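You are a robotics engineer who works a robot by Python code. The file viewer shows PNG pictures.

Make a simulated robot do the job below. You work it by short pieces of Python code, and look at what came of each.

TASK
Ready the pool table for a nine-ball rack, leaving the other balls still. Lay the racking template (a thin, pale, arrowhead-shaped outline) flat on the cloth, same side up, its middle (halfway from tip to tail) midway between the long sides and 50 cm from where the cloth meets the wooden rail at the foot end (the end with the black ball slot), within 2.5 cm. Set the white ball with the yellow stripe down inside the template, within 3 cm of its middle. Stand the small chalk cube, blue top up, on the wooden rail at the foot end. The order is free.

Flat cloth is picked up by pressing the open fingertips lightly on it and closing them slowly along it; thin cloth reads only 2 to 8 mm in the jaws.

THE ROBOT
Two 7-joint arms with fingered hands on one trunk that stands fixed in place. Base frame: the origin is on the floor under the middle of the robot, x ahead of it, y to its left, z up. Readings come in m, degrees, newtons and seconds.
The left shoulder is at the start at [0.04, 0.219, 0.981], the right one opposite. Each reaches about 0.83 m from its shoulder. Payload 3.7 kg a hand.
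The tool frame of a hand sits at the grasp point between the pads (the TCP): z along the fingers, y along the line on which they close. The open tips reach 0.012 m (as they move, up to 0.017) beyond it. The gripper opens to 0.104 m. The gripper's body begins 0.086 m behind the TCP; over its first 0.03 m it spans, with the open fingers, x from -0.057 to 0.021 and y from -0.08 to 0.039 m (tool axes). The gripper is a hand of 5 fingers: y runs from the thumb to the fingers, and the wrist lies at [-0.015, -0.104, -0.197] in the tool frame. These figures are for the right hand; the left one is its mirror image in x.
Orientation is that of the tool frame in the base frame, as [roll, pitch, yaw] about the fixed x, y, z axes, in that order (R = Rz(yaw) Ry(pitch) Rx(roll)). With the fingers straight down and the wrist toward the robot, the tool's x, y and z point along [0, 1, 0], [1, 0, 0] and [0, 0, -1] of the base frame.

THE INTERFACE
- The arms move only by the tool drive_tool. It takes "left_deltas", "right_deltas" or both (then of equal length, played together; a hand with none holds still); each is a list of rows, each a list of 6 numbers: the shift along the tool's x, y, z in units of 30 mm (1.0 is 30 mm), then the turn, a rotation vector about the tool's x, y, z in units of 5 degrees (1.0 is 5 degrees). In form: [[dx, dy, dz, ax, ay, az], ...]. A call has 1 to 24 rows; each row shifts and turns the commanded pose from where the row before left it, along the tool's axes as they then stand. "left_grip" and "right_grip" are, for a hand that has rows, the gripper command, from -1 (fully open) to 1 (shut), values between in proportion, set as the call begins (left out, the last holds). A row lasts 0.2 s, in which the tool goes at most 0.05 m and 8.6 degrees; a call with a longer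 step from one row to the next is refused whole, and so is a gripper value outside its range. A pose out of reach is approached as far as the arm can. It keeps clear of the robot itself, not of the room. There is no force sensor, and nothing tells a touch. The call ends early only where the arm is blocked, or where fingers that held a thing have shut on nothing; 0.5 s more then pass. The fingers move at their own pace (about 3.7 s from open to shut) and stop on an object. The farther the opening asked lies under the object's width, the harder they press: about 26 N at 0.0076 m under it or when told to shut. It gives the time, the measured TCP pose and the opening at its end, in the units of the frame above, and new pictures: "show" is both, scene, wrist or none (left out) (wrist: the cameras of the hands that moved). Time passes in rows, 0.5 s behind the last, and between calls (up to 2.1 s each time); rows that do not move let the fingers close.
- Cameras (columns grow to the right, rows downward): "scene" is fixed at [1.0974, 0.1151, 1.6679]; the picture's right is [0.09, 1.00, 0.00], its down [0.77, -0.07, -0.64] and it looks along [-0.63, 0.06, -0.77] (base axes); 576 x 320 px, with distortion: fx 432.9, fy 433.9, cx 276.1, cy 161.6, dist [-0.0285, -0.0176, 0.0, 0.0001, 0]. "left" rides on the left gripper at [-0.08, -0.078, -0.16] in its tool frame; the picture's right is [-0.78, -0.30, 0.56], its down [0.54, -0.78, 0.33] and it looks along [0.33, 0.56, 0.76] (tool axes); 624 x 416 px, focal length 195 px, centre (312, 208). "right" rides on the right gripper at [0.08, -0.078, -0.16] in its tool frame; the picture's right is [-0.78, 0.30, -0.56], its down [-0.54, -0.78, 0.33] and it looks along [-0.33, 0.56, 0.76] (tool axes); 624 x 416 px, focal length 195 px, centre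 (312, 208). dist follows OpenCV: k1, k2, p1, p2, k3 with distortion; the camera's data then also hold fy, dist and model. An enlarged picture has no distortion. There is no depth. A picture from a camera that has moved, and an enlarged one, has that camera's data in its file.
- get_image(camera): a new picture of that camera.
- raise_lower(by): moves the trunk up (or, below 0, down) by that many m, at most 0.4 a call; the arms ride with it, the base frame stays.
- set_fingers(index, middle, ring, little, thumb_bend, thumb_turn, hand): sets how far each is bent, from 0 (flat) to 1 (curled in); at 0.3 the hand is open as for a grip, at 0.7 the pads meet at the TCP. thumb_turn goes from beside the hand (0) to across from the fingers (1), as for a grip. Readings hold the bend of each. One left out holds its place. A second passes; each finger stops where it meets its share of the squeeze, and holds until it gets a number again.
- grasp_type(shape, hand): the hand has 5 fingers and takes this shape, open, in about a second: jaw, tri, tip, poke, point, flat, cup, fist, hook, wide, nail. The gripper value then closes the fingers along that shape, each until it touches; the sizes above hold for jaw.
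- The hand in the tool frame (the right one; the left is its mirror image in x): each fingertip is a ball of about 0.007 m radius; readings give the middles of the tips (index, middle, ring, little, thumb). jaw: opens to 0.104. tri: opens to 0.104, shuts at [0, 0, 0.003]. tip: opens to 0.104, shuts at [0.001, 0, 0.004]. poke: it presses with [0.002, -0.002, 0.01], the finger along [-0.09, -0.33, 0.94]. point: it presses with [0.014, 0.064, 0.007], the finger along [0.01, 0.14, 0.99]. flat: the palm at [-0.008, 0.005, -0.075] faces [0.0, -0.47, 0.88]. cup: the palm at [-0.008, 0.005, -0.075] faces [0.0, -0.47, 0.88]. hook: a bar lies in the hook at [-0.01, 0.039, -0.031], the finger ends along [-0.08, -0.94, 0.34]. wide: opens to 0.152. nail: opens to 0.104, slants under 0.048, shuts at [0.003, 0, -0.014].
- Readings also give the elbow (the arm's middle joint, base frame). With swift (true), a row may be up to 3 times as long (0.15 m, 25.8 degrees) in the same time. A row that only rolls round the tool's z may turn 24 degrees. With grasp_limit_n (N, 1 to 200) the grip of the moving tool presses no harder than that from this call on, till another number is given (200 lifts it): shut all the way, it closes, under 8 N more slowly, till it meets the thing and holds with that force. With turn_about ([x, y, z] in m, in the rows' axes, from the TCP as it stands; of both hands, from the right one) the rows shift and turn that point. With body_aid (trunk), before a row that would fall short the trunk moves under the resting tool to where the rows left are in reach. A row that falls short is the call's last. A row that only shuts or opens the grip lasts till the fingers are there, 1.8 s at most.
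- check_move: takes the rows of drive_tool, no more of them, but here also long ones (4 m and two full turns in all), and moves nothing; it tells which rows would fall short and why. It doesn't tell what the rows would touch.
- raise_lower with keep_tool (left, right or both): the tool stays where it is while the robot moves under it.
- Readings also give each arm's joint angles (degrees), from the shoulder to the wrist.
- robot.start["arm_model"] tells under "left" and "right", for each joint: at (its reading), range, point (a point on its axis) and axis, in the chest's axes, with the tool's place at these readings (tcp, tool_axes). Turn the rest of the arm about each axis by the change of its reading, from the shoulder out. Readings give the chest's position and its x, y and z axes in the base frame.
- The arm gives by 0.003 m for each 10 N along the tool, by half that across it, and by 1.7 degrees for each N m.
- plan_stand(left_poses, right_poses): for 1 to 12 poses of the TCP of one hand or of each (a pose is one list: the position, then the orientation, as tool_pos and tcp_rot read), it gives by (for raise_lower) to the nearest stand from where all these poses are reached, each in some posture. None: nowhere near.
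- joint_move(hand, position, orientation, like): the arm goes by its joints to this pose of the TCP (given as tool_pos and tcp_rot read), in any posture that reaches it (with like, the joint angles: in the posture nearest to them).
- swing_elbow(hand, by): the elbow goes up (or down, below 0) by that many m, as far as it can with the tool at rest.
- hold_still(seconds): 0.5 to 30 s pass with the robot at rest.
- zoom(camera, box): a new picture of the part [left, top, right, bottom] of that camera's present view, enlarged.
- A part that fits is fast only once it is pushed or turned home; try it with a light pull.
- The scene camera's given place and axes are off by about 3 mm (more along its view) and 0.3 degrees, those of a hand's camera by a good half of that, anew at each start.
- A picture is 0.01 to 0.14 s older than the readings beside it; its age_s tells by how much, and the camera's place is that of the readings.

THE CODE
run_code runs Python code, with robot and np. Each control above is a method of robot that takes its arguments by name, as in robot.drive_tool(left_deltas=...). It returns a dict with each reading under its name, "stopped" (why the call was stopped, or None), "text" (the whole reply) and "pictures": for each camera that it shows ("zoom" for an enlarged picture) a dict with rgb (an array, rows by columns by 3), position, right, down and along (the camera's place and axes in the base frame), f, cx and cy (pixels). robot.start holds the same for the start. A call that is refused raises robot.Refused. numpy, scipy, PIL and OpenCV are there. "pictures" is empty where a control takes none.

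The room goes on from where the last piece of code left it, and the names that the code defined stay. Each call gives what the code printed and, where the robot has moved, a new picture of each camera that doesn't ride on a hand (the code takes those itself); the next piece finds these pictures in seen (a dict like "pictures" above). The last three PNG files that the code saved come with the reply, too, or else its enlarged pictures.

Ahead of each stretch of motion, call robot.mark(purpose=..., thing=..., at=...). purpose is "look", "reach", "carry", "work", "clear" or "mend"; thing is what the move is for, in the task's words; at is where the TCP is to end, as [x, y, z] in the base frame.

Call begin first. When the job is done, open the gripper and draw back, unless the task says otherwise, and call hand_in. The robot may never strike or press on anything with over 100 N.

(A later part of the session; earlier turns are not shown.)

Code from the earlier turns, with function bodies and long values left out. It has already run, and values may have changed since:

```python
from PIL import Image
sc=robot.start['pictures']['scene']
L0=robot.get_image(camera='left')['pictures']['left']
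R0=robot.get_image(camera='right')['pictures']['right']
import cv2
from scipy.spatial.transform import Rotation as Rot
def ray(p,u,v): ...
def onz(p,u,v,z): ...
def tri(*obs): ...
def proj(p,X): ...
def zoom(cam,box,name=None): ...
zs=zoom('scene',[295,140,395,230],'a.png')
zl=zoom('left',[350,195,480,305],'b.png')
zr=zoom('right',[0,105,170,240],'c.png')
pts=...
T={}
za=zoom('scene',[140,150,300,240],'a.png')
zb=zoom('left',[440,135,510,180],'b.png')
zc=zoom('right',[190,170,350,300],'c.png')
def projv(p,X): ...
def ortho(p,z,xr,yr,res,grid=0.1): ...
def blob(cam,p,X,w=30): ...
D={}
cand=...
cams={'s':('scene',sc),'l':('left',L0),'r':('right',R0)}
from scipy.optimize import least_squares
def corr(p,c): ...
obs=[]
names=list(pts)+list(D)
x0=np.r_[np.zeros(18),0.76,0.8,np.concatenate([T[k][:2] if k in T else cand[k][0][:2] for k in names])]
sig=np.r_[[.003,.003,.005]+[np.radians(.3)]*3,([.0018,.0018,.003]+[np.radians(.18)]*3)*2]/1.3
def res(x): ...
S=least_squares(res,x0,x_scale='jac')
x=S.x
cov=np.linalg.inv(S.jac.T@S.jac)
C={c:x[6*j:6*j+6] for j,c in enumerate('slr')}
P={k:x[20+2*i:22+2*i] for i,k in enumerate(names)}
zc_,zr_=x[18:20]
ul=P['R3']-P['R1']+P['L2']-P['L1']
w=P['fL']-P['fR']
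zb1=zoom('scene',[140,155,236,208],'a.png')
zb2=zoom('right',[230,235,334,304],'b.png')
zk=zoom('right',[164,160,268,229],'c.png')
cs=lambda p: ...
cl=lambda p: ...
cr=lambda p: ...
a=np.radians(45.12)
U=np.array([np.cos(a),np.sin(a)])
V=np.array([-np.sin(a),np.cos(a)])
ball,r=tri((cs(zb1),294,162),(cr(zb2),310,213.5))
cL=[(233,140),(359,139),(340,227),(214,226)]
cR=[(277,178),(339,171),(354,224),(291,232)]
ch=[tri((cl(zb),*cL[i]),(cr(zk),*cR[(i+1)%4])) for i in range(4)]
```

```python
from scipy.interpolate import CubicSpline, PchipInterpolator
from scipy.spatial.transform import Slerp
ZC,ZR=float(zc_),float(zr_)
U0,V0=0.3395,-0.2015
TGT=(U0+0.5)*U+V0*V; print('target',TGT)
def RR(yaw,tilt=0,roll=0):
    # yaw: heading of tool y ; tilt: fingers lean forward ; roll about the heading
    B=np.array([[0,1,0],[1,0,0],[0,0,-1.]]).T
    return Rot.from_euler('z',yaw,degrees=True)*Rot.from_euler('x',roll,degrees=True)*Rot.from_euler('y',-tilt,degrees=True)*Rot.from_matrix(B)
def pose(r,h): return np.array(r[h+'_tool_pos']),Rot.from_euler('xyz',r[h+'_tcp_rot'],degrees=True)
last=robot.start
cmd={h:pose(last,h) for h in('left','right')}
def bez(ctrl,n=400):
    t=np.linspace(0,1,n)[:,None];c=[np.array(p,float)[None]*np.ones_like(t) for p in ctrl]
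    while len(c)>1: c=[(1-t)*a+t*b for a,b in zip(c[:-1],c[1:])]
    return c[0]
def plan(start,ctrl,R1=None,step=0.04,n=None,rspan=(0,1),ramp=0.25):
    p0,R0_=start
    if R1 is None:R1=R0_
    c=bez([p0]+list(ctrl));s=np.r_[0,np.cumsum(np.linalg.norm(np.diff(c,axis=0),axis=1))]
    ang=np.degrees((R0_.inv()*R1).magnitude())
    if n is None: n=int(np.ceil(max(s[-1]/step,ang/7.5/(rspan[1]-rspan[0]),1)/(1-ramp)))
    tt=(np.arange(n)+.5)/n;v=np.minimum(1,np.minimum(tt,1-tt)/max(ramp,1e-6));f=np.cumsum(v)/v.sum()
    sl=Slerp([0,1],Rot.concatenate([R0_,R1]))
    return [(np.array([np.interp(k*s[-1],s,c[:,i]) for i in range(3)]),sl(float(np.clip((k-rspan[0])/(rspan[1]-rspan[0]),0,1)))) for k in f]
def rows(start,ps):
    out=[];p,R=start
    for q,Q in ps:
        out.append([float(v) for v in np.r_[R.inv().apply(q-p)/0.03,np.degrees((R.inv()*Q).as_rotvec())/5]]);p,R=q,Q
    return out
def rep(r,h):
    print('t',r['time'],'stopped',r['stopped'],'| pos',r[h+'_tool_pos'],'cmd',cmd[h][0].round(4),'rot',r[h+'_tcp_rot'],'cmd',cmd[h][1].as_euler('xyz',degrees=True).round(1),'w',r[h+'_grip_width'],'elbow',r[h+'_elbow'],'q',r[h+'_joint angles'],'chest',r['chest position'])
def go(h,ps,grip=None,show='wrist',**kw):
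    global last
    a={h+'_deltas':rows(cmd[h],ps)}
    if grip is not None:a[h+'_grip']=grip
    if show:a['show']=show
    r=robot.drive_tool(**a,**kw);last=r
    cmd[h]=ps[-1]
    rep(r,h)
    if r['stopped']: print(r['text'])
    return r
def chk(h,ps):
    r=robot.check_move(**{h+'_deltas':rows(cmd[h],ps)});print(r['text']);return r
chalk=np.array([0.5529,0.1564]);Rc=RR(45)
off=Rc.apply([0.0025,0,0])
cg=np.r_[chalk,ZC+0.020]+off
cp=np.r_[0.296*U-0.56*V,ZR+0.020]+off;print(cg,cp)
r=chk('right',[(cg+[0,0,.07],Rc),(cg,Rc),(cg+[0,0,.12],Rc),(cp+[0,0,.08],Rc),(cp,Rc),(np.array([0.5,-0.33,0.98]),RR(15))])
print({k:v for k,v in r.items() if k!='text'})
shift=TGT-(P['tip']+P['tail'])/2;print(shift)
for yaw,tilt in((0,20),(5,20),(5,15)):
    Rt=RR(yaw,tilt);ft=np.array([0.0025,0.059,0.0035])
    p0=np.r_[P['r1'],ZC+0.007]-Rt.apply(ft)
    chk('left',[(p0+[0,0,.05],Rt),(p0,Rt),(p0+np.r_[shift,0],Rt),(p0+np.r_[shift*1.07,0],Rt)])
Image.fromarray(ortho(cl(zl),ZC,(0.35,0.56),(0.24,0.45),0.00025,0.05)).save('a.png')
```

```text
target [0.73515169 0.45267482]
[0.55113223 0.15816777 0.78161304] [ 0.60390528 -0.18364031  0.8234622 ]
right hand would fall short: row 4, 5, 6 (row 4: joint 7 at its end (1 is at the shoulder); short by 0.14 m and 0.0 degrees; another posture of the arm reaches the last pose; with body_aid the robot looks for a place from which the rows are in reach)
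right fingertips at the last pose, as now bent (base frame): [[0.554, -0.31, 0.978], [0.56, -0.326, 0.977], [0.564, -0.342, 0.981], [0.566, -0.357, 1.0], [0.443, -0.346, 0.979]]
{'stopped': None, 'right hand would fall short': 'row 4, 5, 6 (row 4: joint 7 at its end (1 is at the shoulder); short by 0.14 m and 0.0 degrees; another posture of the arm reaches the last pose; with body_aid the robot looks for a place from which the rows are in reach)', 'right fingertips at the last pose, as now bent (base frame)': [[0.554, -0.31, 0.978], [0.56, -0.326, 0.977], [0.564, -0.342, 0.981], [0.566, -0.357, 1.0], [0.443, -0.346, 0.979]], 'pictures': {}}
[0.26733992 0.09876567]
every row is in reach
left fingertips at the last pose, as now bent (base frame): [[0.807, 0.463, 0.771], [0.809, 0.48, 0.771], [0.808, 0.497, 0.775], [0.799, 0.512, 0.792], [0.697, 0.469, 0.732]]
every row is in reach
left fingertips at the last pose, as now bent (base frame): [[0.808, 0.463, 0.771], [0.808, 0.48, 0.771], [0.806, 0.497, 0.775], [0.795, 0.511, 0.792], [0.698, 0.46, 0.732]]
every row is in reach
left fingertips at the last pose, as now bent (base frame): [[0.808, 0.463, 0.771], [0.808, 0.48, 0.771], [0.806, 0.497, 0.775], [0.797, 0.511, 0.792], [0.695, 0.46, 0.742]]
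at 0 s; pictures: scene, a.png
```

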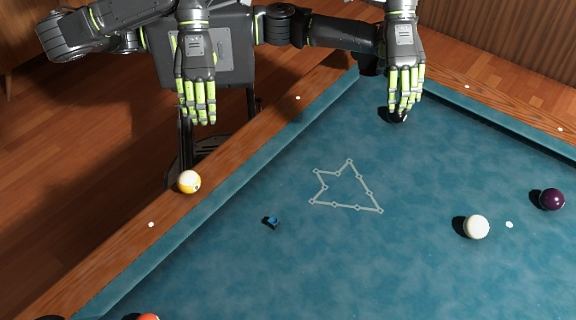

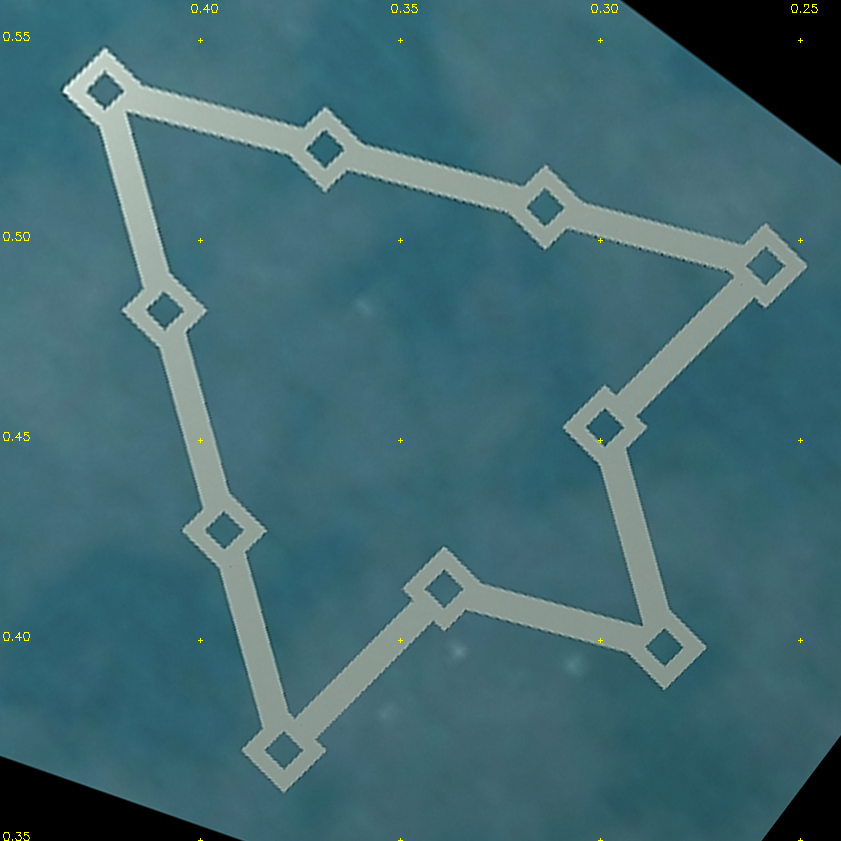

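```python
AM=robot.start['arm_model']
def fk(h,q,chest=None):
    m=AM[h];R=np.eye(3);t=np.zeros(3);pp=[]
    for i in range(7):
        p=np.array(m['point'][i]);ax=np.array(m['axis'][i]);pp.append(R@p+t)
        Ri=Rot.from_rotvec(ax/np.linalg.norm(ax)*np.radians(q[i]-m['at'][i])).as_matrix()
        t=t+R@(p-Ri@p);R=R@Ri
    c=np.array(last['chest position'] if chest is None else chest);A=np.array(last['chest axes']).T
    return c+A@(R@np.array(m['tcp'])+t),Rot.from_matrix(A@R@np.array(m['tool_axes']).T),[c+A@p for p in pp]
def sim(h,ps,q=None,chest=None,every=3):
    q=np.array(last[h+'_joint angles'] if q is None else q,float);rg=np.array(AM[h]['range'])
    for k,(p,R) in enumerate(ps):
        def e(q):
            a,b,_=fk(h,q,chest);return np.r_[p-a,0.2*(R*b.inv()).as_rotvec()]
        for it in range(12):
            e0=e(q);J=np.stack([(e0-e(q+np.eye(7)[i]*.01))/.01 for i in range(7)],1)
            q=np.clip(q+J.T@np.linalg.solve(J@J.T+1e-8*np.eye(6),e0),rg[:,0],rg[:,1])
        pp=fk(h,q,chest)[2]
        if k%every==0 or k==len(ps)-1: print(k,p.round(3),'q',q.round(0),'elb',pp[3].round(3),'wr',pp[5].round(3),'err',round(np.linalg.norm(e(q)),4))
    return q
for yw in (15,0):
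    r=chk('right',[(cg+[0,0,.07],Rc),(cg,Rc),(cg+[0,0,.12],Rc),(cp+[0,0,.08],RR(yw)),(cp,RR(yw)),(np.array([0.52,-0.30,0.98]),RR(0))])
ps=plan(cmd['right'],[cg+[0,0,.18],cg+[0,0,.06]],Rc)
q=sim('right',ps)
Rt=RR(0,20);p0=np.r_[P['r1'],ZC+0.007]-Rt.apply(ft)
ps=plan(cmd['left'],[p0+[0,0,.15],p0],Rt);ps+=plan(ps[-1],[p0+np.r_[shift,0]])
q=sim('left',ps)
```

```text
every row is in reach
right fingertips at the last pose, as now bent (base frame): [[0.578, -0.294, 0.978], [0.579, -0.311, 0.977], [0.579, -0.328, 0.981], [0.577, -0.343, 1.0], [0.461, -0.301, 0.979]]
every row is in reach
right fingertips at the last pose, as now bent (base frame): [[0.578, -0.294, 0.978], [0.579, -0.311, 0.977], [0.579, -0.328, 0.981], [0.577, -0.343, 1.0], [0.461, -0.301, 0.979]]
0 [0.429 0.042 1.06 ] q [ 122.    9.  -74.   88.  -96.  105. -103.] elb [ 0.308 -0.248  1.151] wr [0.326 0.025 1.258] err 0.0
3 [0.489 0.099 1.001] q [ 113.    3.  -77.   79. -103.   89. -120.] elb [ 0.333 -0.217  1.107] wr [0.393 0.055 1.199] err 0.0
6 [0.54  0.148 0.91 ] q [ 101.   -2.  -81.   67. -106.   72. -142.] elb [ 0.351 -0.187  1.043] wr [0.463 0.077 1.107] err 0.0
9 [0.551 0.158 0.842] q [  93.   -3.  -82.   64. -105.   64. -155.] elb [ 0.356 -0.186  0.999] wr [0.488 0.074 1.039] err 0.0
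0 [0.426 0.409 1.054] q [  93.   65.  -35.   96.   77. -114.   21.] elb [0.182 0.502 1.004] wr [0.32  0.424 1.251] err 0.0
3 [0.446 0.388 0.965] q [ 71.  77. -34. 112.  78. -90.  29.] elb [0.123 0.526 0.971] wr [0.32  0.402 1.149] err 0.0
6 [0.461 0.371 0.852] q [ 51.  89. -42. 124.  62. -57.  43.] elb [0.064 0.536 0.981] wr [0.313 0.386 1.02 ] err 0.0
9 [0.466 0.366 0.759] q [ 39.  90. -54. 126.  29. -40.  66.] elb [0.061 0.536 0.975] wr [0.301 0.381 0.91 ] err 0.0
12 [0.494 0.376 0.752] q [ 40.  85. -53. 119.  32. -38.  61.] elb [0.077 0.534 0.955] wr [0.328 0.391 0.901] err 0.0
15 [0.6   0.415 0.752] q [ 51.  68. -54.  92.  50. -37.  33.] elb [0.151 0.508 0.907] wr [0.434 0.43  0.901] err 0.0
18 [0.705 0.454 0.752] q [ 65.  49. -56.  53.  70. -35.  -1.] elb [0.247 0.447 0.899] wr [0.539 0.469 0.901] err 0.0
20 [0.733 0.465 0.752] q [ 70.  40. -54.  36.  77. -35. -17.] elb [0.282 0.412 0.907] wr [0.568 0.48  0.901] err 0.0
at 0 s; pictures: scene
```

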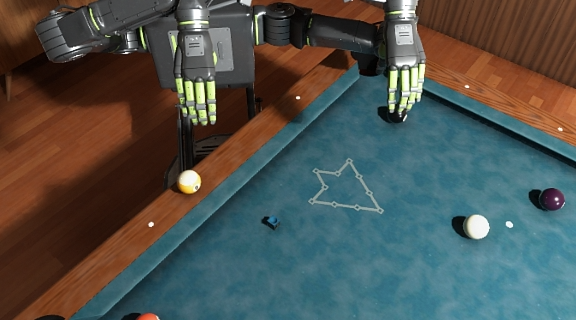

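```python
robot.mark(purpose='reach',thing='chalk cube',at=[float(v) for v in cg])
r=robot.grasp_type(shape='tri',hand='right')
ps=plan(cmd['right'],[cg+[0,0,.16],cg+[0,0,.04]],Rc)
r=go('right',ps,grip=-0.1)
print(r['right_fingertips'],r['right_bend'])
R1=r['pictures']['right'];Image.fromarray(R1['rgb']).resize((1248,832),Image.LANCZOS).save('a.png')
u,v=proj(cr(R1),np.r_[chalk,0.783]);print(u,v)
z1=zoom('right',[int(u-78),int(v-52),int(u+78),int(v+52)],'b.png')
print([proj(cr(z1),np.r_[c[0][:2],0.783]).round(1) for c in ch])
```

```text
t 4.3 stopped None | pos [0.5494, 0.1582, 0.8237] cmd [0.5511 0.1582 0.8216] rot [179.8, -0.1, 135.3] cmd [-180.    0.  135.] w 0.0559 elbow [0.3556, -0.1954, 1.0057] q [94.5, -1.2, -89.0, 66.3, -101.8, 58.3, -153.6] chest [0.0009, 0.0017, 0.9814]
[[0.0094, 0.0351, 0.0039], [-0.0089, 0.0346, 0.004], [-0.0251, -0.0074, -0.0557], [-0.0369, -0.0075, -0.0622], [-0.0007, -0.0364, 0.0031]] [0.48, 0.48, 0.95, 0.96, 0.49, 1.0]
290.65551672997907 251.9652540101659
[array([358.6, 195.7]), array([332.6, 264.3]), array([266.8, 229.3]), array([298.5, 161.1])]
at 4 s; pictures: scene, a.png, b.png
```

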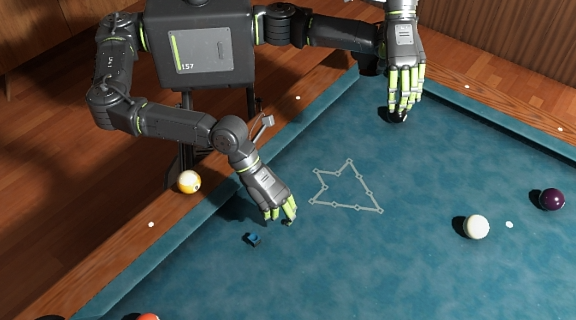

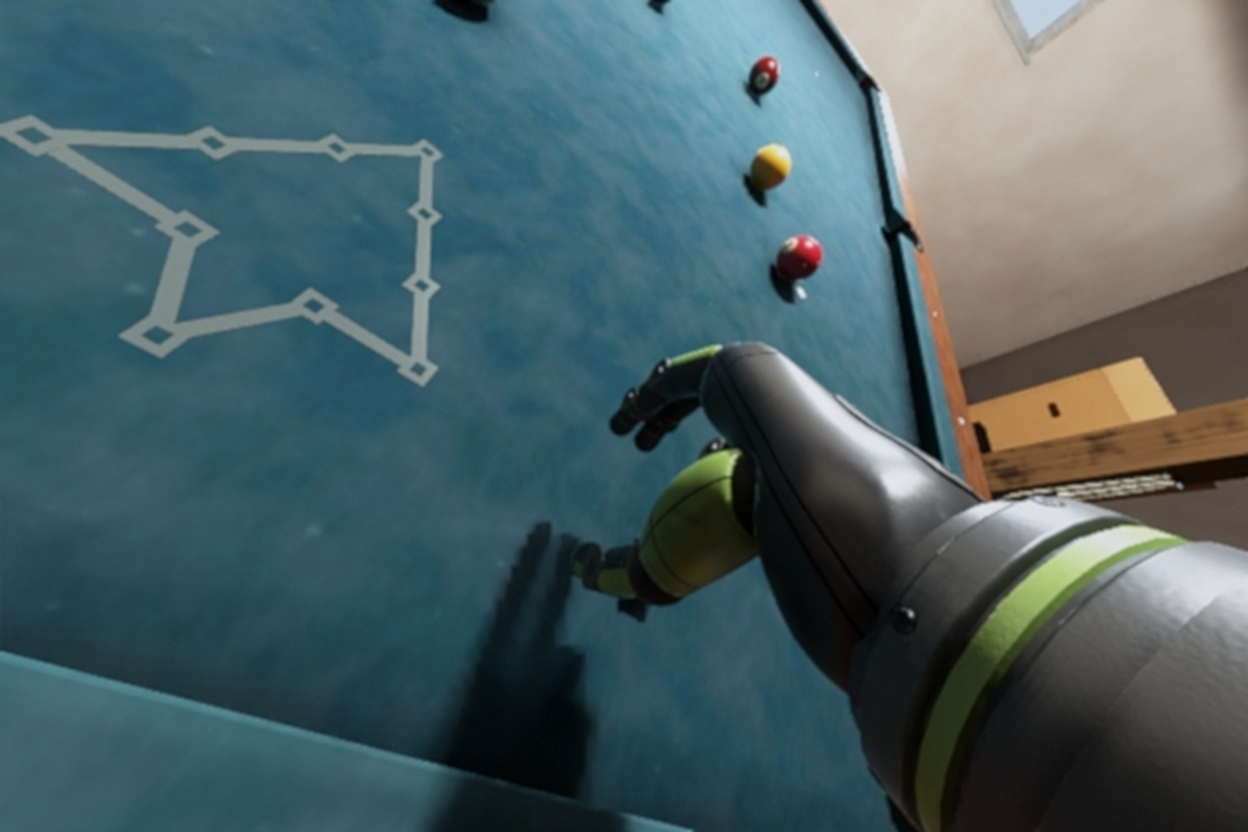

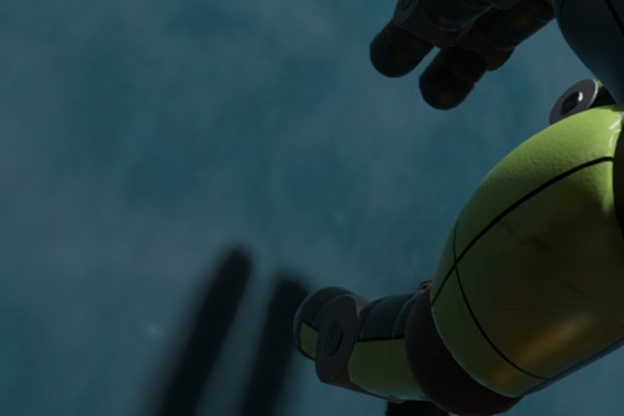

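```python
z2=zoom('scene',[210,205,306,258],'a.png')
L1=robot.get_image(camera='left')['pictures']['left'];Image.fromarray(L1['rgb']).resize((1248,832),Image.LANCZOS).save('b.png')
X=onz(cs(sc),254,238,0.783);print(X)
u,v=proj(cl(L1),X);z3=zoom('left',[int(u-52),int(v-35),int(u+52),int(v+35)],'c.png')
```

```text
[0.59634853 0.10717126 0.783     ]
at 4 s; pictures: a.png, b.png, c.png
```

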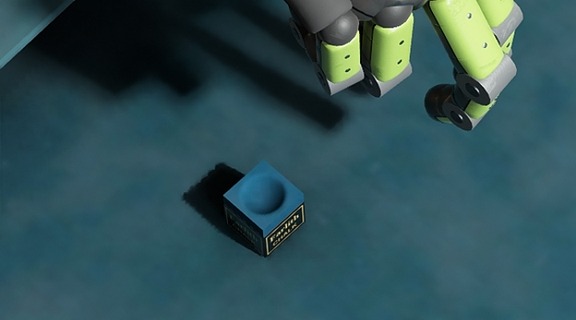

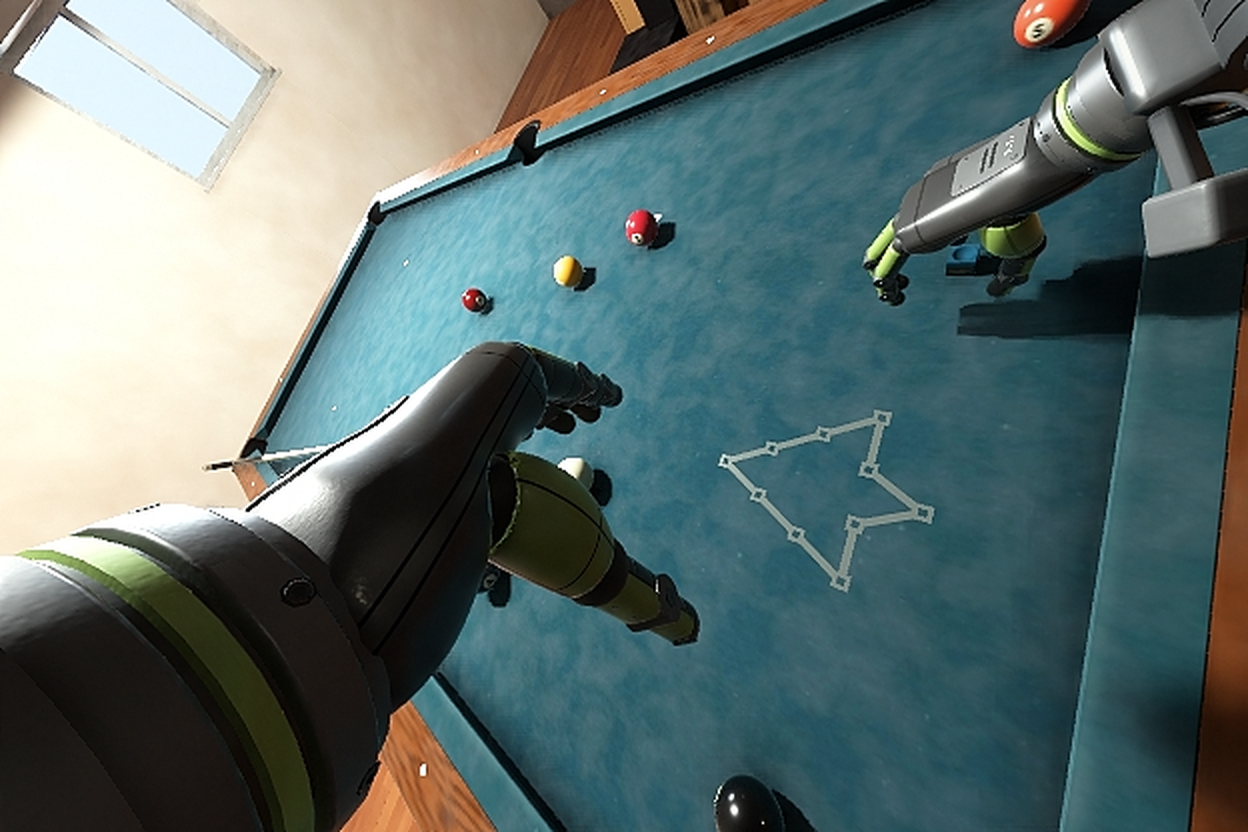

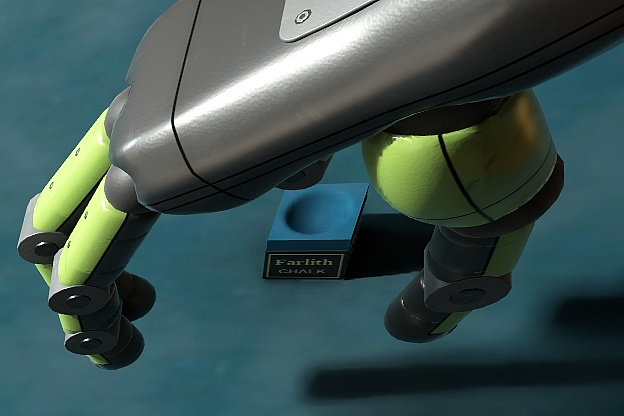

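```python
for u,v in [(264,160),(304,195),(263,229),(223,194)]: print(onz(cs(z2),u,v,0.783).round(4))
for u,v in [(369,183),(351,240),(268,240)]: print(onz(cl(z3),u,v,0.783).round(4))
print(tri((cs(z2),263.5,194.5),(cl(z3),318,211)))
def hole(cam,cf,p,X,show=None):
    u,v=proj(cf(p),X);H,W=p['rgb'].shape[:2];bw=W//6;bh=H//6
    l=int(min(max(u-bw/2,0),W-bw));t=int(min(max(v-bh/2,0),H-bh))
    z=zoom(cam,[l,t,l+bw,t+bh]);res_=0.0002;hw=0.016
    im=ortho(cf(z),X[2],(X[0]-hw,X[0]+hw),(X[1]-hw,X[1]+hw),res_,None)
    g=cv2.GaussianBlur(im[...,0],(0,0),1.5);th,m=cv2.threshold(g,0,1,cv2.THRESH_BINARY_INV+cv2.THRESH_OTSU)
    n,lab,st,ce=cv2.connectedComponentsWithStats(m,connectivity=4)
    ok=[i for i in range(1,n) if st[i,0]>0 and st[i,1]>0 and st[i,0]+st[i,2]<m.shape[1] and st[i,1]+st[i,3]<m.shape[0] and 600<st[i,4]<2000]
    if not ok: return None
    c=ce[ok[0]];Y=np.array([X[0]+hw-c[1]*res_,X[1]+hw-c[0]*res_,X[2]])
    return z,*proj(cf(z),Y),Y
R1=robot.get_image(camera='right')['pictures']['right'];S1=robot.get_image(camera='scene')['pictures']['scene']
for k in pts:
    for c,cam,cf,p in (('r','right',cr,R1),('l','left',cl,L1),('s','scene',cs,S1)):
        h=hole(cam,cf,p,np.r_[P[k],ZC])
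        if h: obs.append((k,0,c,*h[:3]));print(k,c,((h[3][:2]-P[k])*1000).round(1),end='; ')
    print()
def res(x):
    r=list(x[:18]/sig)
    for k,l,c,p,u,v in obs:
        i=names.index(k);X=np.r_[x[20+2*i:22+2*i],x[18+l]]
        j='slr'.index(c);o,d=ray(corr(p,x[6*j:6*j+6]),u,v)
        r+=list(np.cross(X-o,d)/(0.0005+0.0005*np.linalg.norm(X-o)))
    return np.array(r)
S=least_squares(res,x,x_scale='jac');x2=S.x
print(S.cost,x2[18:20],np.sqrt(np.diag(np.linalg.inv(S.jac.T@S.jac)))[18:20],(x2[:18]/sig).round(2),((x2-x)[20:26]*1000).round(1))
```

```text
[0.5793 0.1082 0.783 ]
[0.5962 0.1227 0.783 ]
[0.6094 0.106  0.783 ]
[0.5928 0.0915 0.783 ]
[0.5937 0.0916 0.783 ]
[0.579  0.1081 0.783 ]
[0.5958 0.1223 0.783 ]
(array([0.59475774, 0.10705659, 0.78350668]), [7.463435966962547e-05, 7.463435966967636e-05])
tip r [-0.5 -1.6]; tip l [-0.5 -0.2]; tip s [-0.5 -0.9]; 
r1 r [ 0. -1.]; r1 l [0.1 0.4]; r1 s [-0.  -0.2]; 
r2 r [-0.1 -1.2]; r2 l [-0.  -0.1]; r2 s [-0.2 -0.6]; 
rw r [-0.  -0.6]; rw l [0.  0.3]; rw s [ 0. -0.]; 
rn r [-0.1 -0.8]; rn l [-0.3  0.2]; rn s [-0.2 -0.2]; 
tail r [ 0.6 -0.7]; tail l [0.1 0.1]; tail s [0.4 0. ]; 
ln r [ 0.3 -1. ]; ln l [-0.1  0. ]; ln s [ 0.1 -0.4]; 
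lw r [ 0.5 -0.6]; lw l [-0.1  0.4]; lw s [0.  0.1]; 
l2 r [ 0.1 -1. ]; l2 l [-0.3  0.2]; l2 s [-0.2 -0.1]; 
l1 r [ 0.1 -1. ]; l1 l [-0.1  0.3]; l1 s [-0.2 -0.1]; 
4.909159596623789 [0.76011436 0.80241535] [0.0018781  0.00213668] [-0.52  0.31 -0.58 -0.58 -0.66  0.21  0.29 -0.25  0.46  0.25  0.3  -0.39
 -0.29 -0.45 -0.56  0.11 -0.17 -0.11] [0.6 0.3 0.8 0.4 0.7 0.1]
at 4 s; pictures: 071_zoom.png, 072_zoom.png, 073_zoom.png
```

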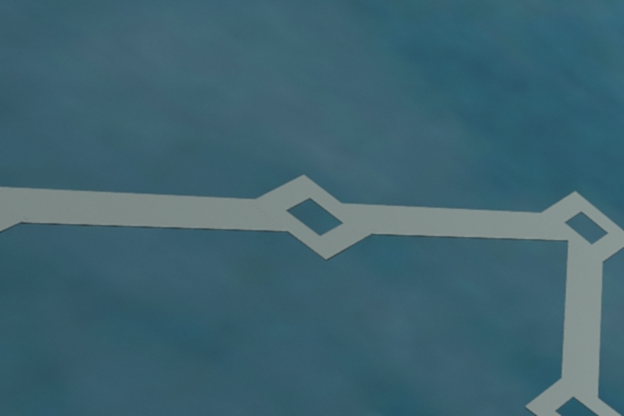

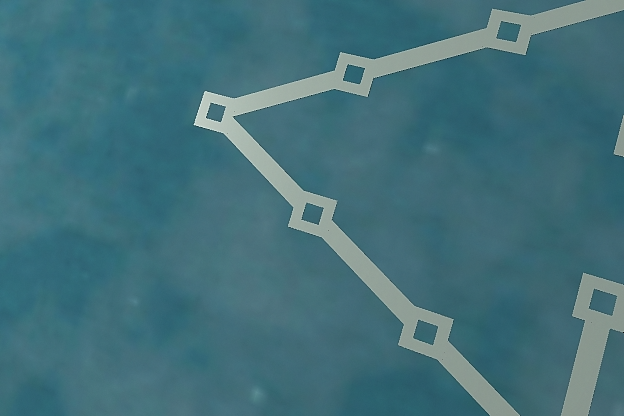

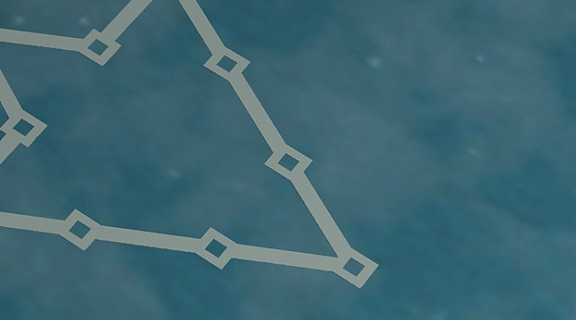

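```python
x=x2;C.update({c:x[6*j:6*j+6] for j,c in enumerate('slr')});P={k:x[20+2*i:22+2*i] for i,k in enumerate(names)};ZC,ZR=x[18:20]
chalk=tri((cs(z2),263.5,194.5),(cl(z3),318,211))[0];print(chalk)
Rc=RR(40.5);cg=np.r_[chalk[:2],ZC+0.016]
robot.mark(purpose='reach',thing='chalk cube',at=[float(v) for v in cg])
g=cg+[0.001,0,-0.001]
r=go('right',plan(cmd['right'],[g+[0,0,.05],g],Rc,step=0.022))
R2=r['pictures']['right']
u,v=proj(cr(R2),chalk)
z1=zoom('right',[int(u-78),int(v-52),int(u+78),int(v+52)],'b.png');print(proj(cr(z1),chalk))
z2=zoom('scene',[210,205,306,258],'a.png');print(proj(cs(z2),chalk))
```

```text
[0.59553481 0.1068881  0.78211672]
t 6.0 stopped None | pos [0.595, 0.1077, 0.7756] cmd [0.5965 0.1069 0.7751] rot [179.9, 0.1, 130.6] cmd [180.    0.  130.5] w 0.0559 elbow [0.3564, -0.2156, 0.9821] q [89.8, 2.9, -91.1, 62.2, -103.5, 54.0, -156.7] chest [0.001, 0.0015, 0.9814]
[315.7369477 209.8315727]
[263.15527526 194.41523065]
at 6 s; pictures: scene, b.png, a.png
```

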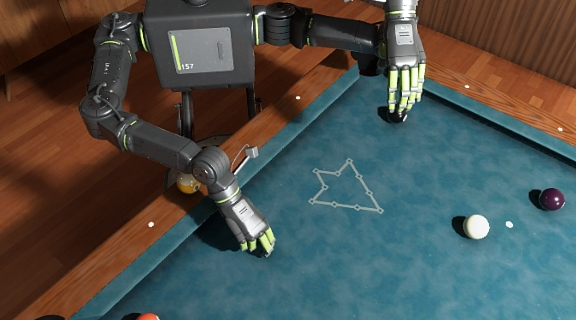

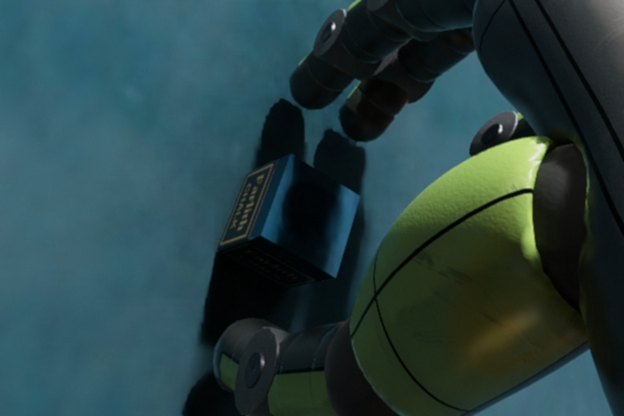

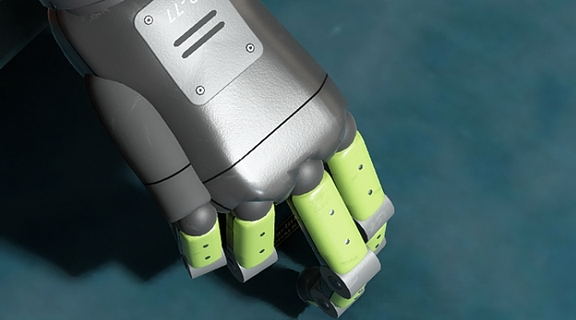

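```python
p,R=pose(last,'right')
cc=np.array([onz(cr(z1),u,v,0.782) for u,v in [(292,154),(360,196),(335,278),(261,235)]])
d=R.inv().apply(cc.mean(0)-p);print(R.inv().apply(cc-p).round(4),d)
print([proj(cr(z1),p+R.apply(f)).round(0) for f in last['right_fingertips']])
if abs(d[0])<0.0025:
    r=go('right',[cmd['right']]*8,grip=1,grasp_limit_n=8)
    print(r['right_fingertips'])
    z1=zoom('right',[int(u-78),int(v-52),int(u+78),int(v+52)],'b.png')
```

```text
[[ 0.01    0.0094 -0.0064]
 [-0.0117  0.0097 -0.0064]
 [-0.0117 -0.0127 -0.0064]
 [ 0.0102 -0.0126 -0.0064]] [-0.00080545 -0.00155358 -0.00640133]
[array([304.,  85.]), array([354., 121.]), array([536., 251.]), array([603., 274.]), array([243., 360.])]
t 9.3 stopped None | pos [0.5949, 0.1073, 0.7753] cmd [0.5965 0.1069 0.7751] rot [179.9, 0.1, 130.6] cmd [180.    0.  130.5] w 0.0184 elbow [0.3578, -0.2117, 0.9794] q [89.8, 3.0, -91.1, 62.3, -103.6, 54.0, -156.7] chest [0.0011, 0.0015, 0.9814]
[[0.0091, 0.0135, 0.0039], [-0.0093, 0.014, 0.0041], [-0.0258, -0.0043, -0.0646], [-0.0373, -0.0063, -0.0702], [0.0001, -0.0191, 0.0031]]
at 9 s; pictures: scene, b.png
```

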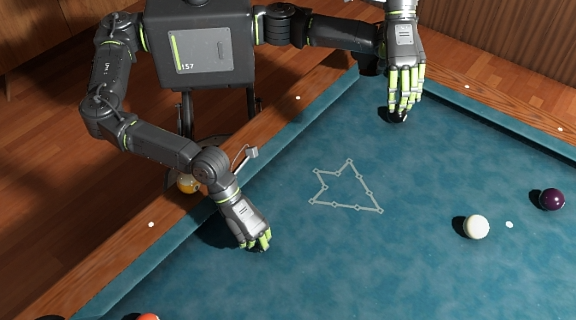

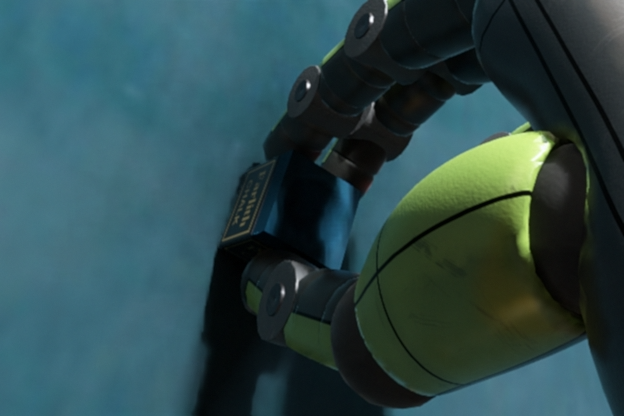

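```python
cp=np.r_[0.299*U-0.55*V,0.7751+ZR-ZC]
robot.mark(purpose='carry',thing='chalk cube',at=[float(v) for v in cp])
s=cmd['right'][0]
ps=plan(cmd['right'],[s+[0,0,.13],s+[0,-.03,.13],cp+[0,0.02,.10],cp+[0,0,.09],cp+[0,0,.003]],RR(0),step=0.04,rspan=(0.08,0.9))
ps+=[(cp,RR(0))]
c=chk('right',ps)
if 'every row' in c['text']:
    r=go('right',ps)
    z1=zoom('right',[int(u-78),int(v-52),int(u+78),int(v+52)],'b.png')
    R3=r['pictures']['right'];Image.fromarray(R3['rgb']).resize((1248,832),Image.LANCZOS).save('a.png')
    uu,vv=proj(cs(sc),cp);z2=zoom('scene',[int(uu-48),int(vv-27),int(uu+48),int(vv+27)],'c.png')
```

```text
every row is in reach
right fingertips at the last pose, as now bent (base frame): [[0.615, -0.167, 0.814], [0.615, -0.185, 0.814], [0.596, -0.201, 0.883], [0.595, -0.213, 0.888], [0.582, -0.176, 0.815]]
t 12.6 stopped None | pos [0.6001, -0.1751, 0.8197] cmd [ 0.6007 -0.1762  0.8174] rot [180.0, -0.1, 90.2] cmd [180.   0.  90.] w 0.0184 elbow [0.2919, -0.4053, 1.0132] q [97.4, 39.8, -94.3, 90.8, -114.5, 67.8, -123.3] chest [0.0011, 0.0002, 0.9813]
at 13 s; pictures: scene, b.png, a.png, c.png
```

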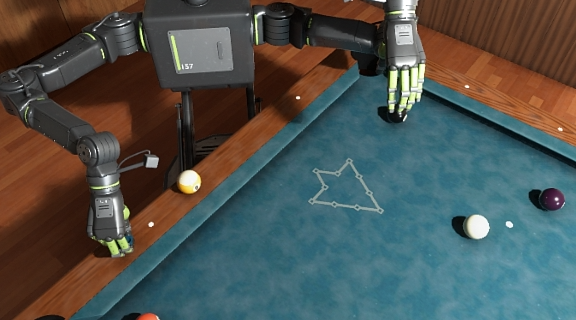

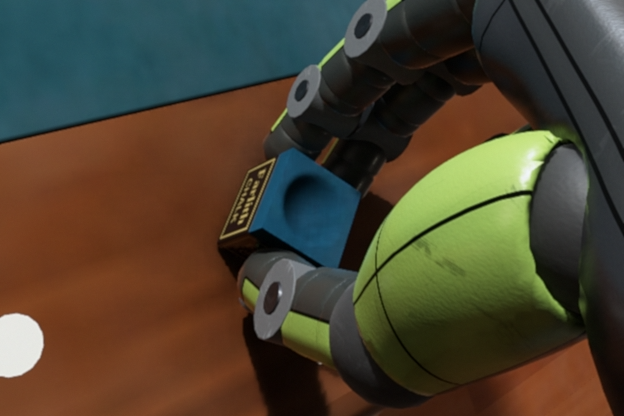

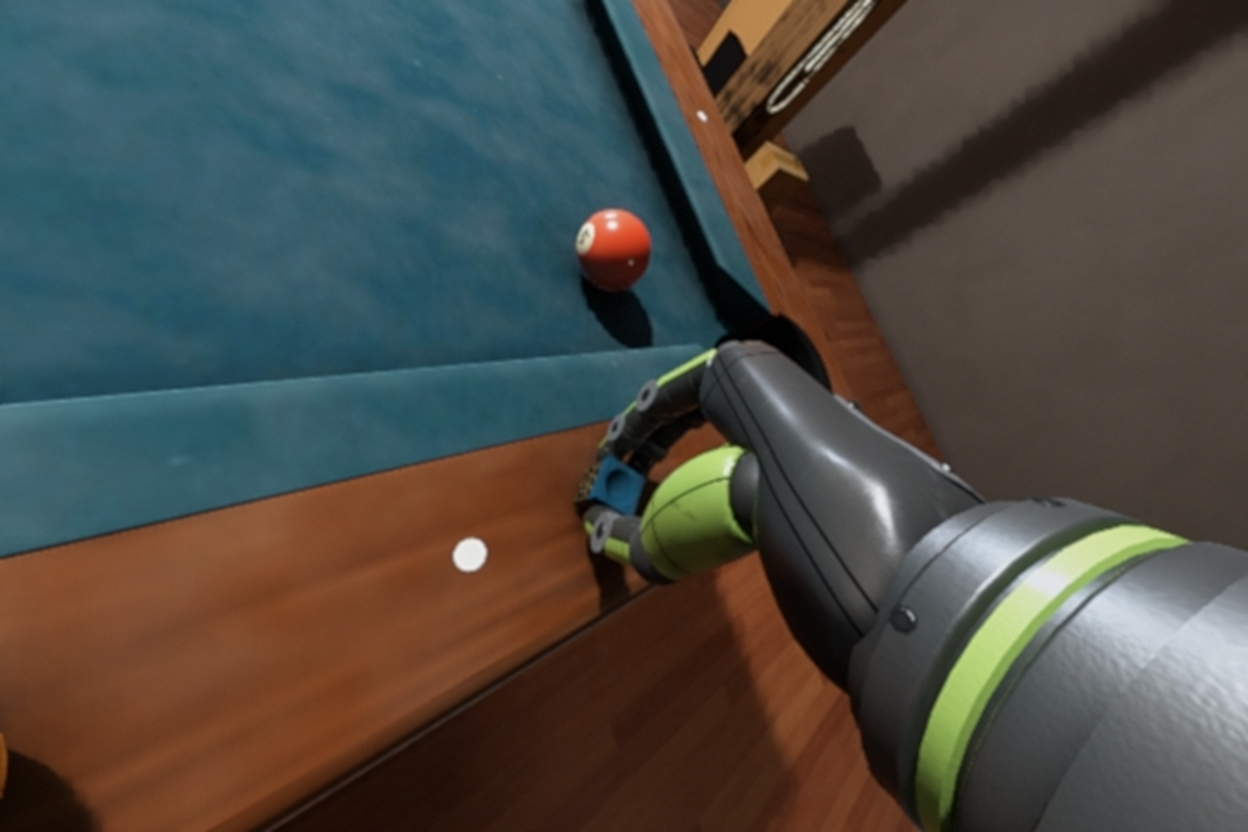

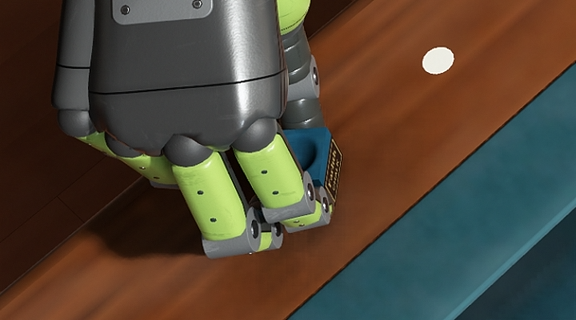

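```python
z,uu,vv,a_=blob('right',R3,np.r_[P['fR'],ZR],w=70)
print(tri((cr(z),uu,vv),(cs(D['fR'][0][1]),*D['fR'][0][2:]),(cr(D['fR'][1][1]),*D['fR'][1][2:])),ZR)
for e,yw in (([0.32,-0.31,0.93],10),([0.32,-0.29,0.93],0),([0.36,-0.30,0.93],15)):
    ps=plan(cmd['right'],[cp+[0,0,.1],cp+[-.02,0,.12],e],RR(yw));chk('right',ps);sim('right',ps,every=30)
```

```text
(array([ 0.55028678, -0.12982929,  0.80198705]), [0.0008583877672714699, 0.0006108008867343731, 0.00038127518666809573]) 0.8024153471622963
every row is in reach
right fingertips at the last pose, as now bent (base frame): [[0.332, -0.299, 0.926], [0.335, -0.317, 0.926], [0.32, -0.336, 0.996], [0.322, -0.348, 1.0], [0.301, -0.313, 0.927]]
0 [ 0.601 -0.176  0.823] q [  98.   39.  -94.   90. -114.   68. -124.] elb [ 0.296 -0.406  1.015] wr [ 0.496 -0.192  1.021] err 0.0
12 [ 0.32 -0.31  0.93] q [ 118.   91.  -80.  137.  -84.   87. -142.] elb [ 0.049 -0.538  0.99 ] wr [ 0.22  -0.343  1.127] err 0.0
every row is in reach
right fingertips at the last pose, as now bent (base frame): [[0.334, -0.282, 0.927], [0.334, -0.3, 0.926], [0.316, -0.316, 0.996], [0.315, -0.328, 1.0], [0.301, -0.29, 0.927]]
0 [ 0.601 -0.176  0.823] q [  98.   39.  -94.   90. -114.   68. -123.] elb [ 0.296 -0.406  1.015] wr [ 0.496 -0.191  1.021] err 0.0
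12 [ 0.32 -0.29  0.93] q [ 120.   85.  -80.  141.  -88.   92. -124.] elb [ 0.078 -0.535  1.008] wr [ 0.216 -0.305  1.127] err 0.0
every row is in reach
right fingertips at the last pose, as now bent (base frame): [[0.371, -0.288, 0.926], [0.376, -0.306, 0.926], [0.363, -0.326, 0.996], [0.365, -0.338, 1.0], [0.342, -0.305, 0.927]]
0 [ 0.601 -0.176  0.824] q [  98.   39.  -94.   90. -114.   68. -124.] elb [ 0.296 -0.406  1.015] wr [ 0.496 -0.192  1.021] err 0.0
11 [ 0.36 -0.3   0.93] q [ 115.   85.  -81.  131.  -86.   82. -147.] elb [ 0.081 -0.535  1.003] wr [ 0.263 -0.342  1.127] err 0.0
at 13 s; pictures: scene, 086_zoom.png
```

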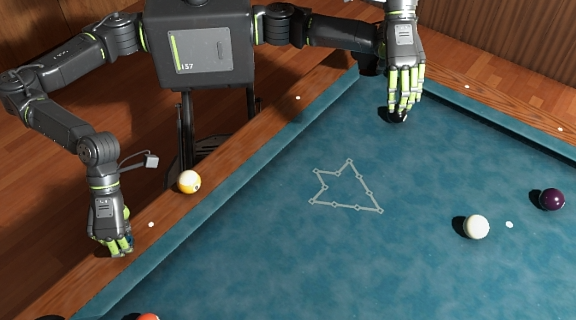

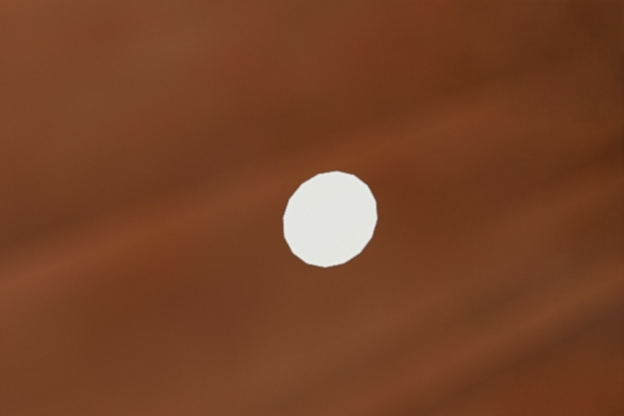

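```python
cp2=cp-[0,0,.0025]
r=go('right',[(cp2,RR(0))],show=None)
e=np.array([0.34,-0.31,0.92])
robot.mark(purpose='clear',thing='chalk cube',at=[float(v) for v in e])
ps=[cmd['right']]*4+plan(cmd['right'],[cp+[0,0,.09],cp+[-.0,0,.11],e],RR(15),rspan=(0.15,1))
r=go('right',ps,grip=-0.2)
R4=r['pictures']['right'];Image.fromarray(R4['rgb']).resize((1248,832),Image.LANCZOS).save('a.png')
uu,vv=proj(cs(sc),cp);z2=zoom('scene',[int(uu-48),int(vv-27),int(uu+48),int(vv+27)],'c.png')
```

```text
t 13.0 stopped None | pos [0.5999, -0.1763, 0.817] cmd [ 0.6007 -0.1762  0.8149] rot [179.9, -0.1, 90.2] cmd [180.   0.  90.] w 0.0184 elbow [0.2919, -0.4053, 1.0132] q [97.2, 39.9, -94.3, 91.0, -114.7, 67.6, -123.2] chest [0.0009, 0.0002, 0.9813]
t 18.6 stopped None | pos [0.3407, -0.3102, 0.9208] cmd [ 0.34 -0.31  0.92] rot [179.8, -0.1, 105.1] cmd [-180.    0.  105.] w 0.0623 elbow [0.0516, -0.5362, 0.991] q [113.4, 90.8, -79.4, 133.5, -84.6, 82.1, -150.0] chest [0.0002, -0.0002, 0.9799]
at 19 s; pictures: scene, a.png, c.png
```

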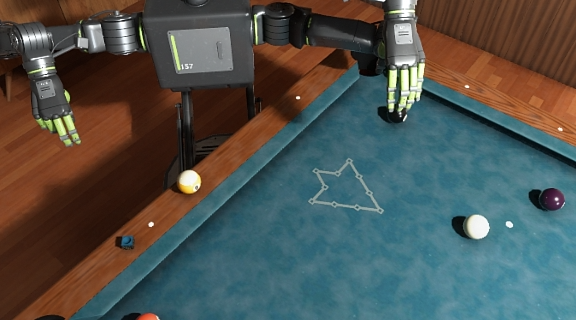

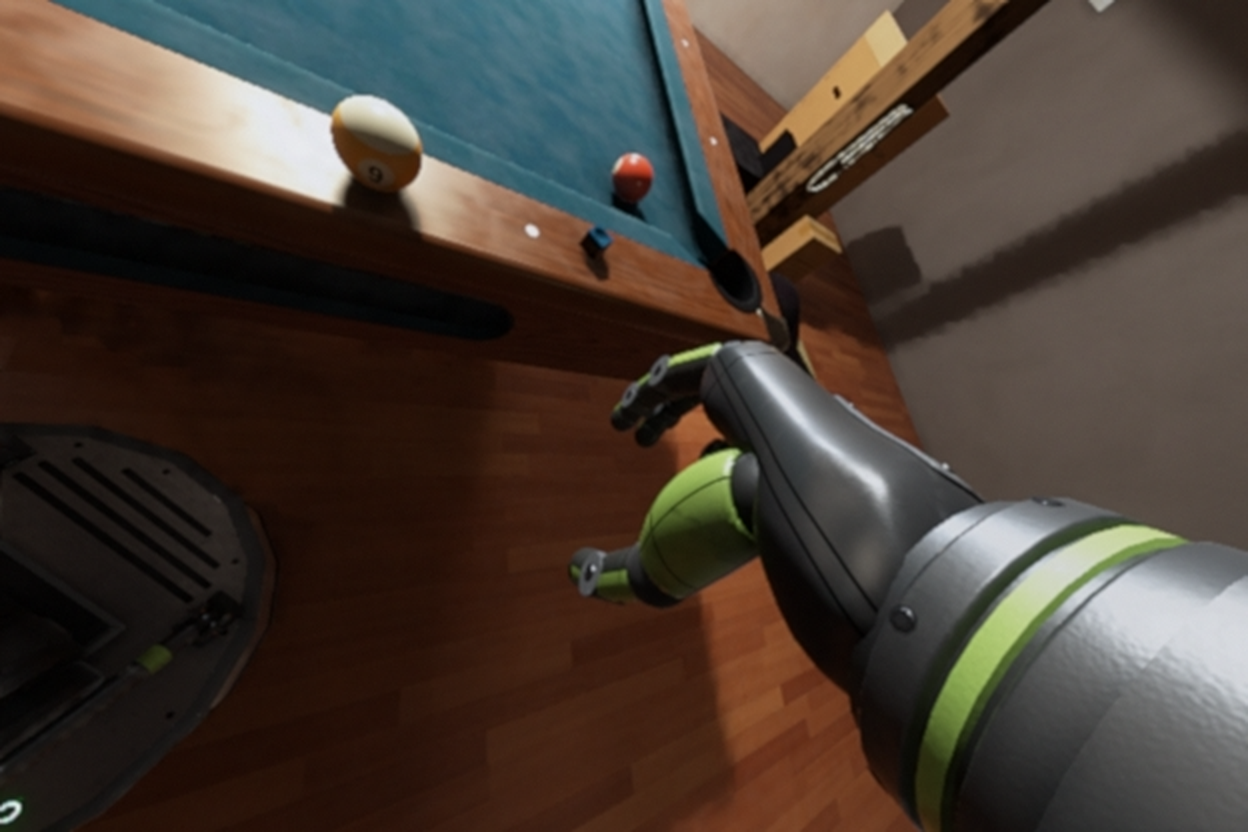

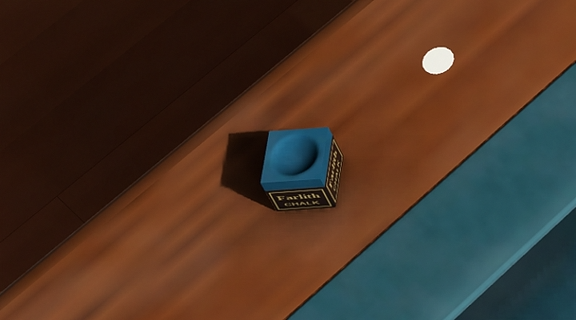

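```python
Rt=RR(0,20);p0=np.r_[P['r1'],ZC+0.007]-Rt.apply(ft)
robot.mark(purpose='reach',thing='racking template',at=[float(v) for v in p0])
r=robot.set_fingers(index=0.325,middle=0.3,ring=0.24,little=0.24,thumb_bend=0.15,thumb_turn=0.0,hand='left');last=r
rep(r,'left');print(r['left_bend'],r['left_fingertips'])
print(Rt.apply(r['left_fingertips']).round(4))
```

```text
t 19.9 stopped None | pos [0.4228, 0.4093, 1.0624] cmd [0.4241 0.411  1.0607] rot [-179.9, 0.0, 90.2] cmd [-179.9    0.    90.2] w 0.1169 elbow [0.1844, 0.5033, 1.0113] q [94.7, 64.2, -35.4, 94.2, 77.1, -115.3, 20.6] chest [0.0002, -0.0002, 0.9799]
[0.32, 0.3, 0.24, 0.23, 0.33, 0.64] [[-0.0065, 0.0562, 0.0041], [0.0106, 0.0594, 0.0047], [0.0279, 0.0672, -0.0029], [0.0448, 0.0623, -0.0221], [-0.0498, -0.0665, -0.0105]]
[[ 0.0542 -0.0065  0.0154]
 [ 0.0574  0.0106  0.0159]
 [ 0.0622  0.0279  0.0257]
 [ 0.051   0.0448  0.0421]
 [-0.0661 -0.0498 -0.0129]]
at 20 s; pictures: scene
```

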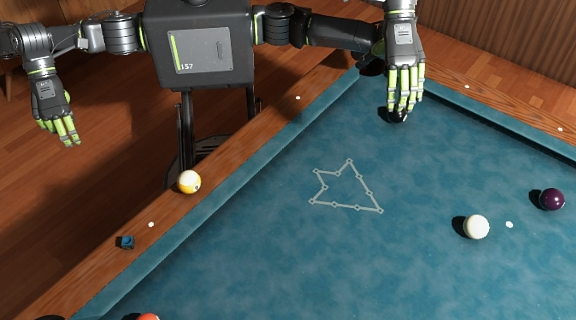

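```python
ft=np.array([0.002,0.0578,0.0044]);p0=np.r_[P['r1'],ZC+0.007]-Rt.apply(ft)
r=go('left',plan(cmd['left'],[p0+[0,0,.16],p0+[0,0,.045]],Rt))
print(r['left_bend'],r['left_fingertips'])
def tips(r,h='left'):
    p,R=pose(r,h);return p+R.apply(r[h+'_fingertips'])
print(tips(r).round(4))
L2=r['pictures']['left'];Image.fromarray(L2['rgb']).resize((1248,832),Image.LANCZOS).save('a.png')
```

```text
t 22.9 stopped None | pos [0.4665, 0.3666, 0.7986] cmd [0.4675 0.3669 0.7965] rot [159.8, 0.2, 89.8] cmd [160.   0.  90.] w 0.1512 elbow [0.0542, 0.5368, 0.9829] q [47.0, 91.4, -54.8, 126.9, 39.1, -42.1, 59.9] chest [-0.0003, -0.0002, 0.9803]
[0.32, 0.3, 0.24, 0.22, 0.2, 0.0] [[-0.0065, 0.0562, 0.0041], [0.0106, 0.0594, 0.0047], [0.0279, 0.0672, -0.0029], [0.0448, 0.0623, -0.0221], [-0.1078, -0.0391, -0.0859]]
[[0.5206 0.36   0.8142]
 [0.5239 0.3771 0.8147]
 [0.5287 0.3944 0.8244]
 [0.5175 0.4114 0.8407]
 [0.3998 0.2593 0.8661]]
at 23 s; pictures: scene, a.png
```

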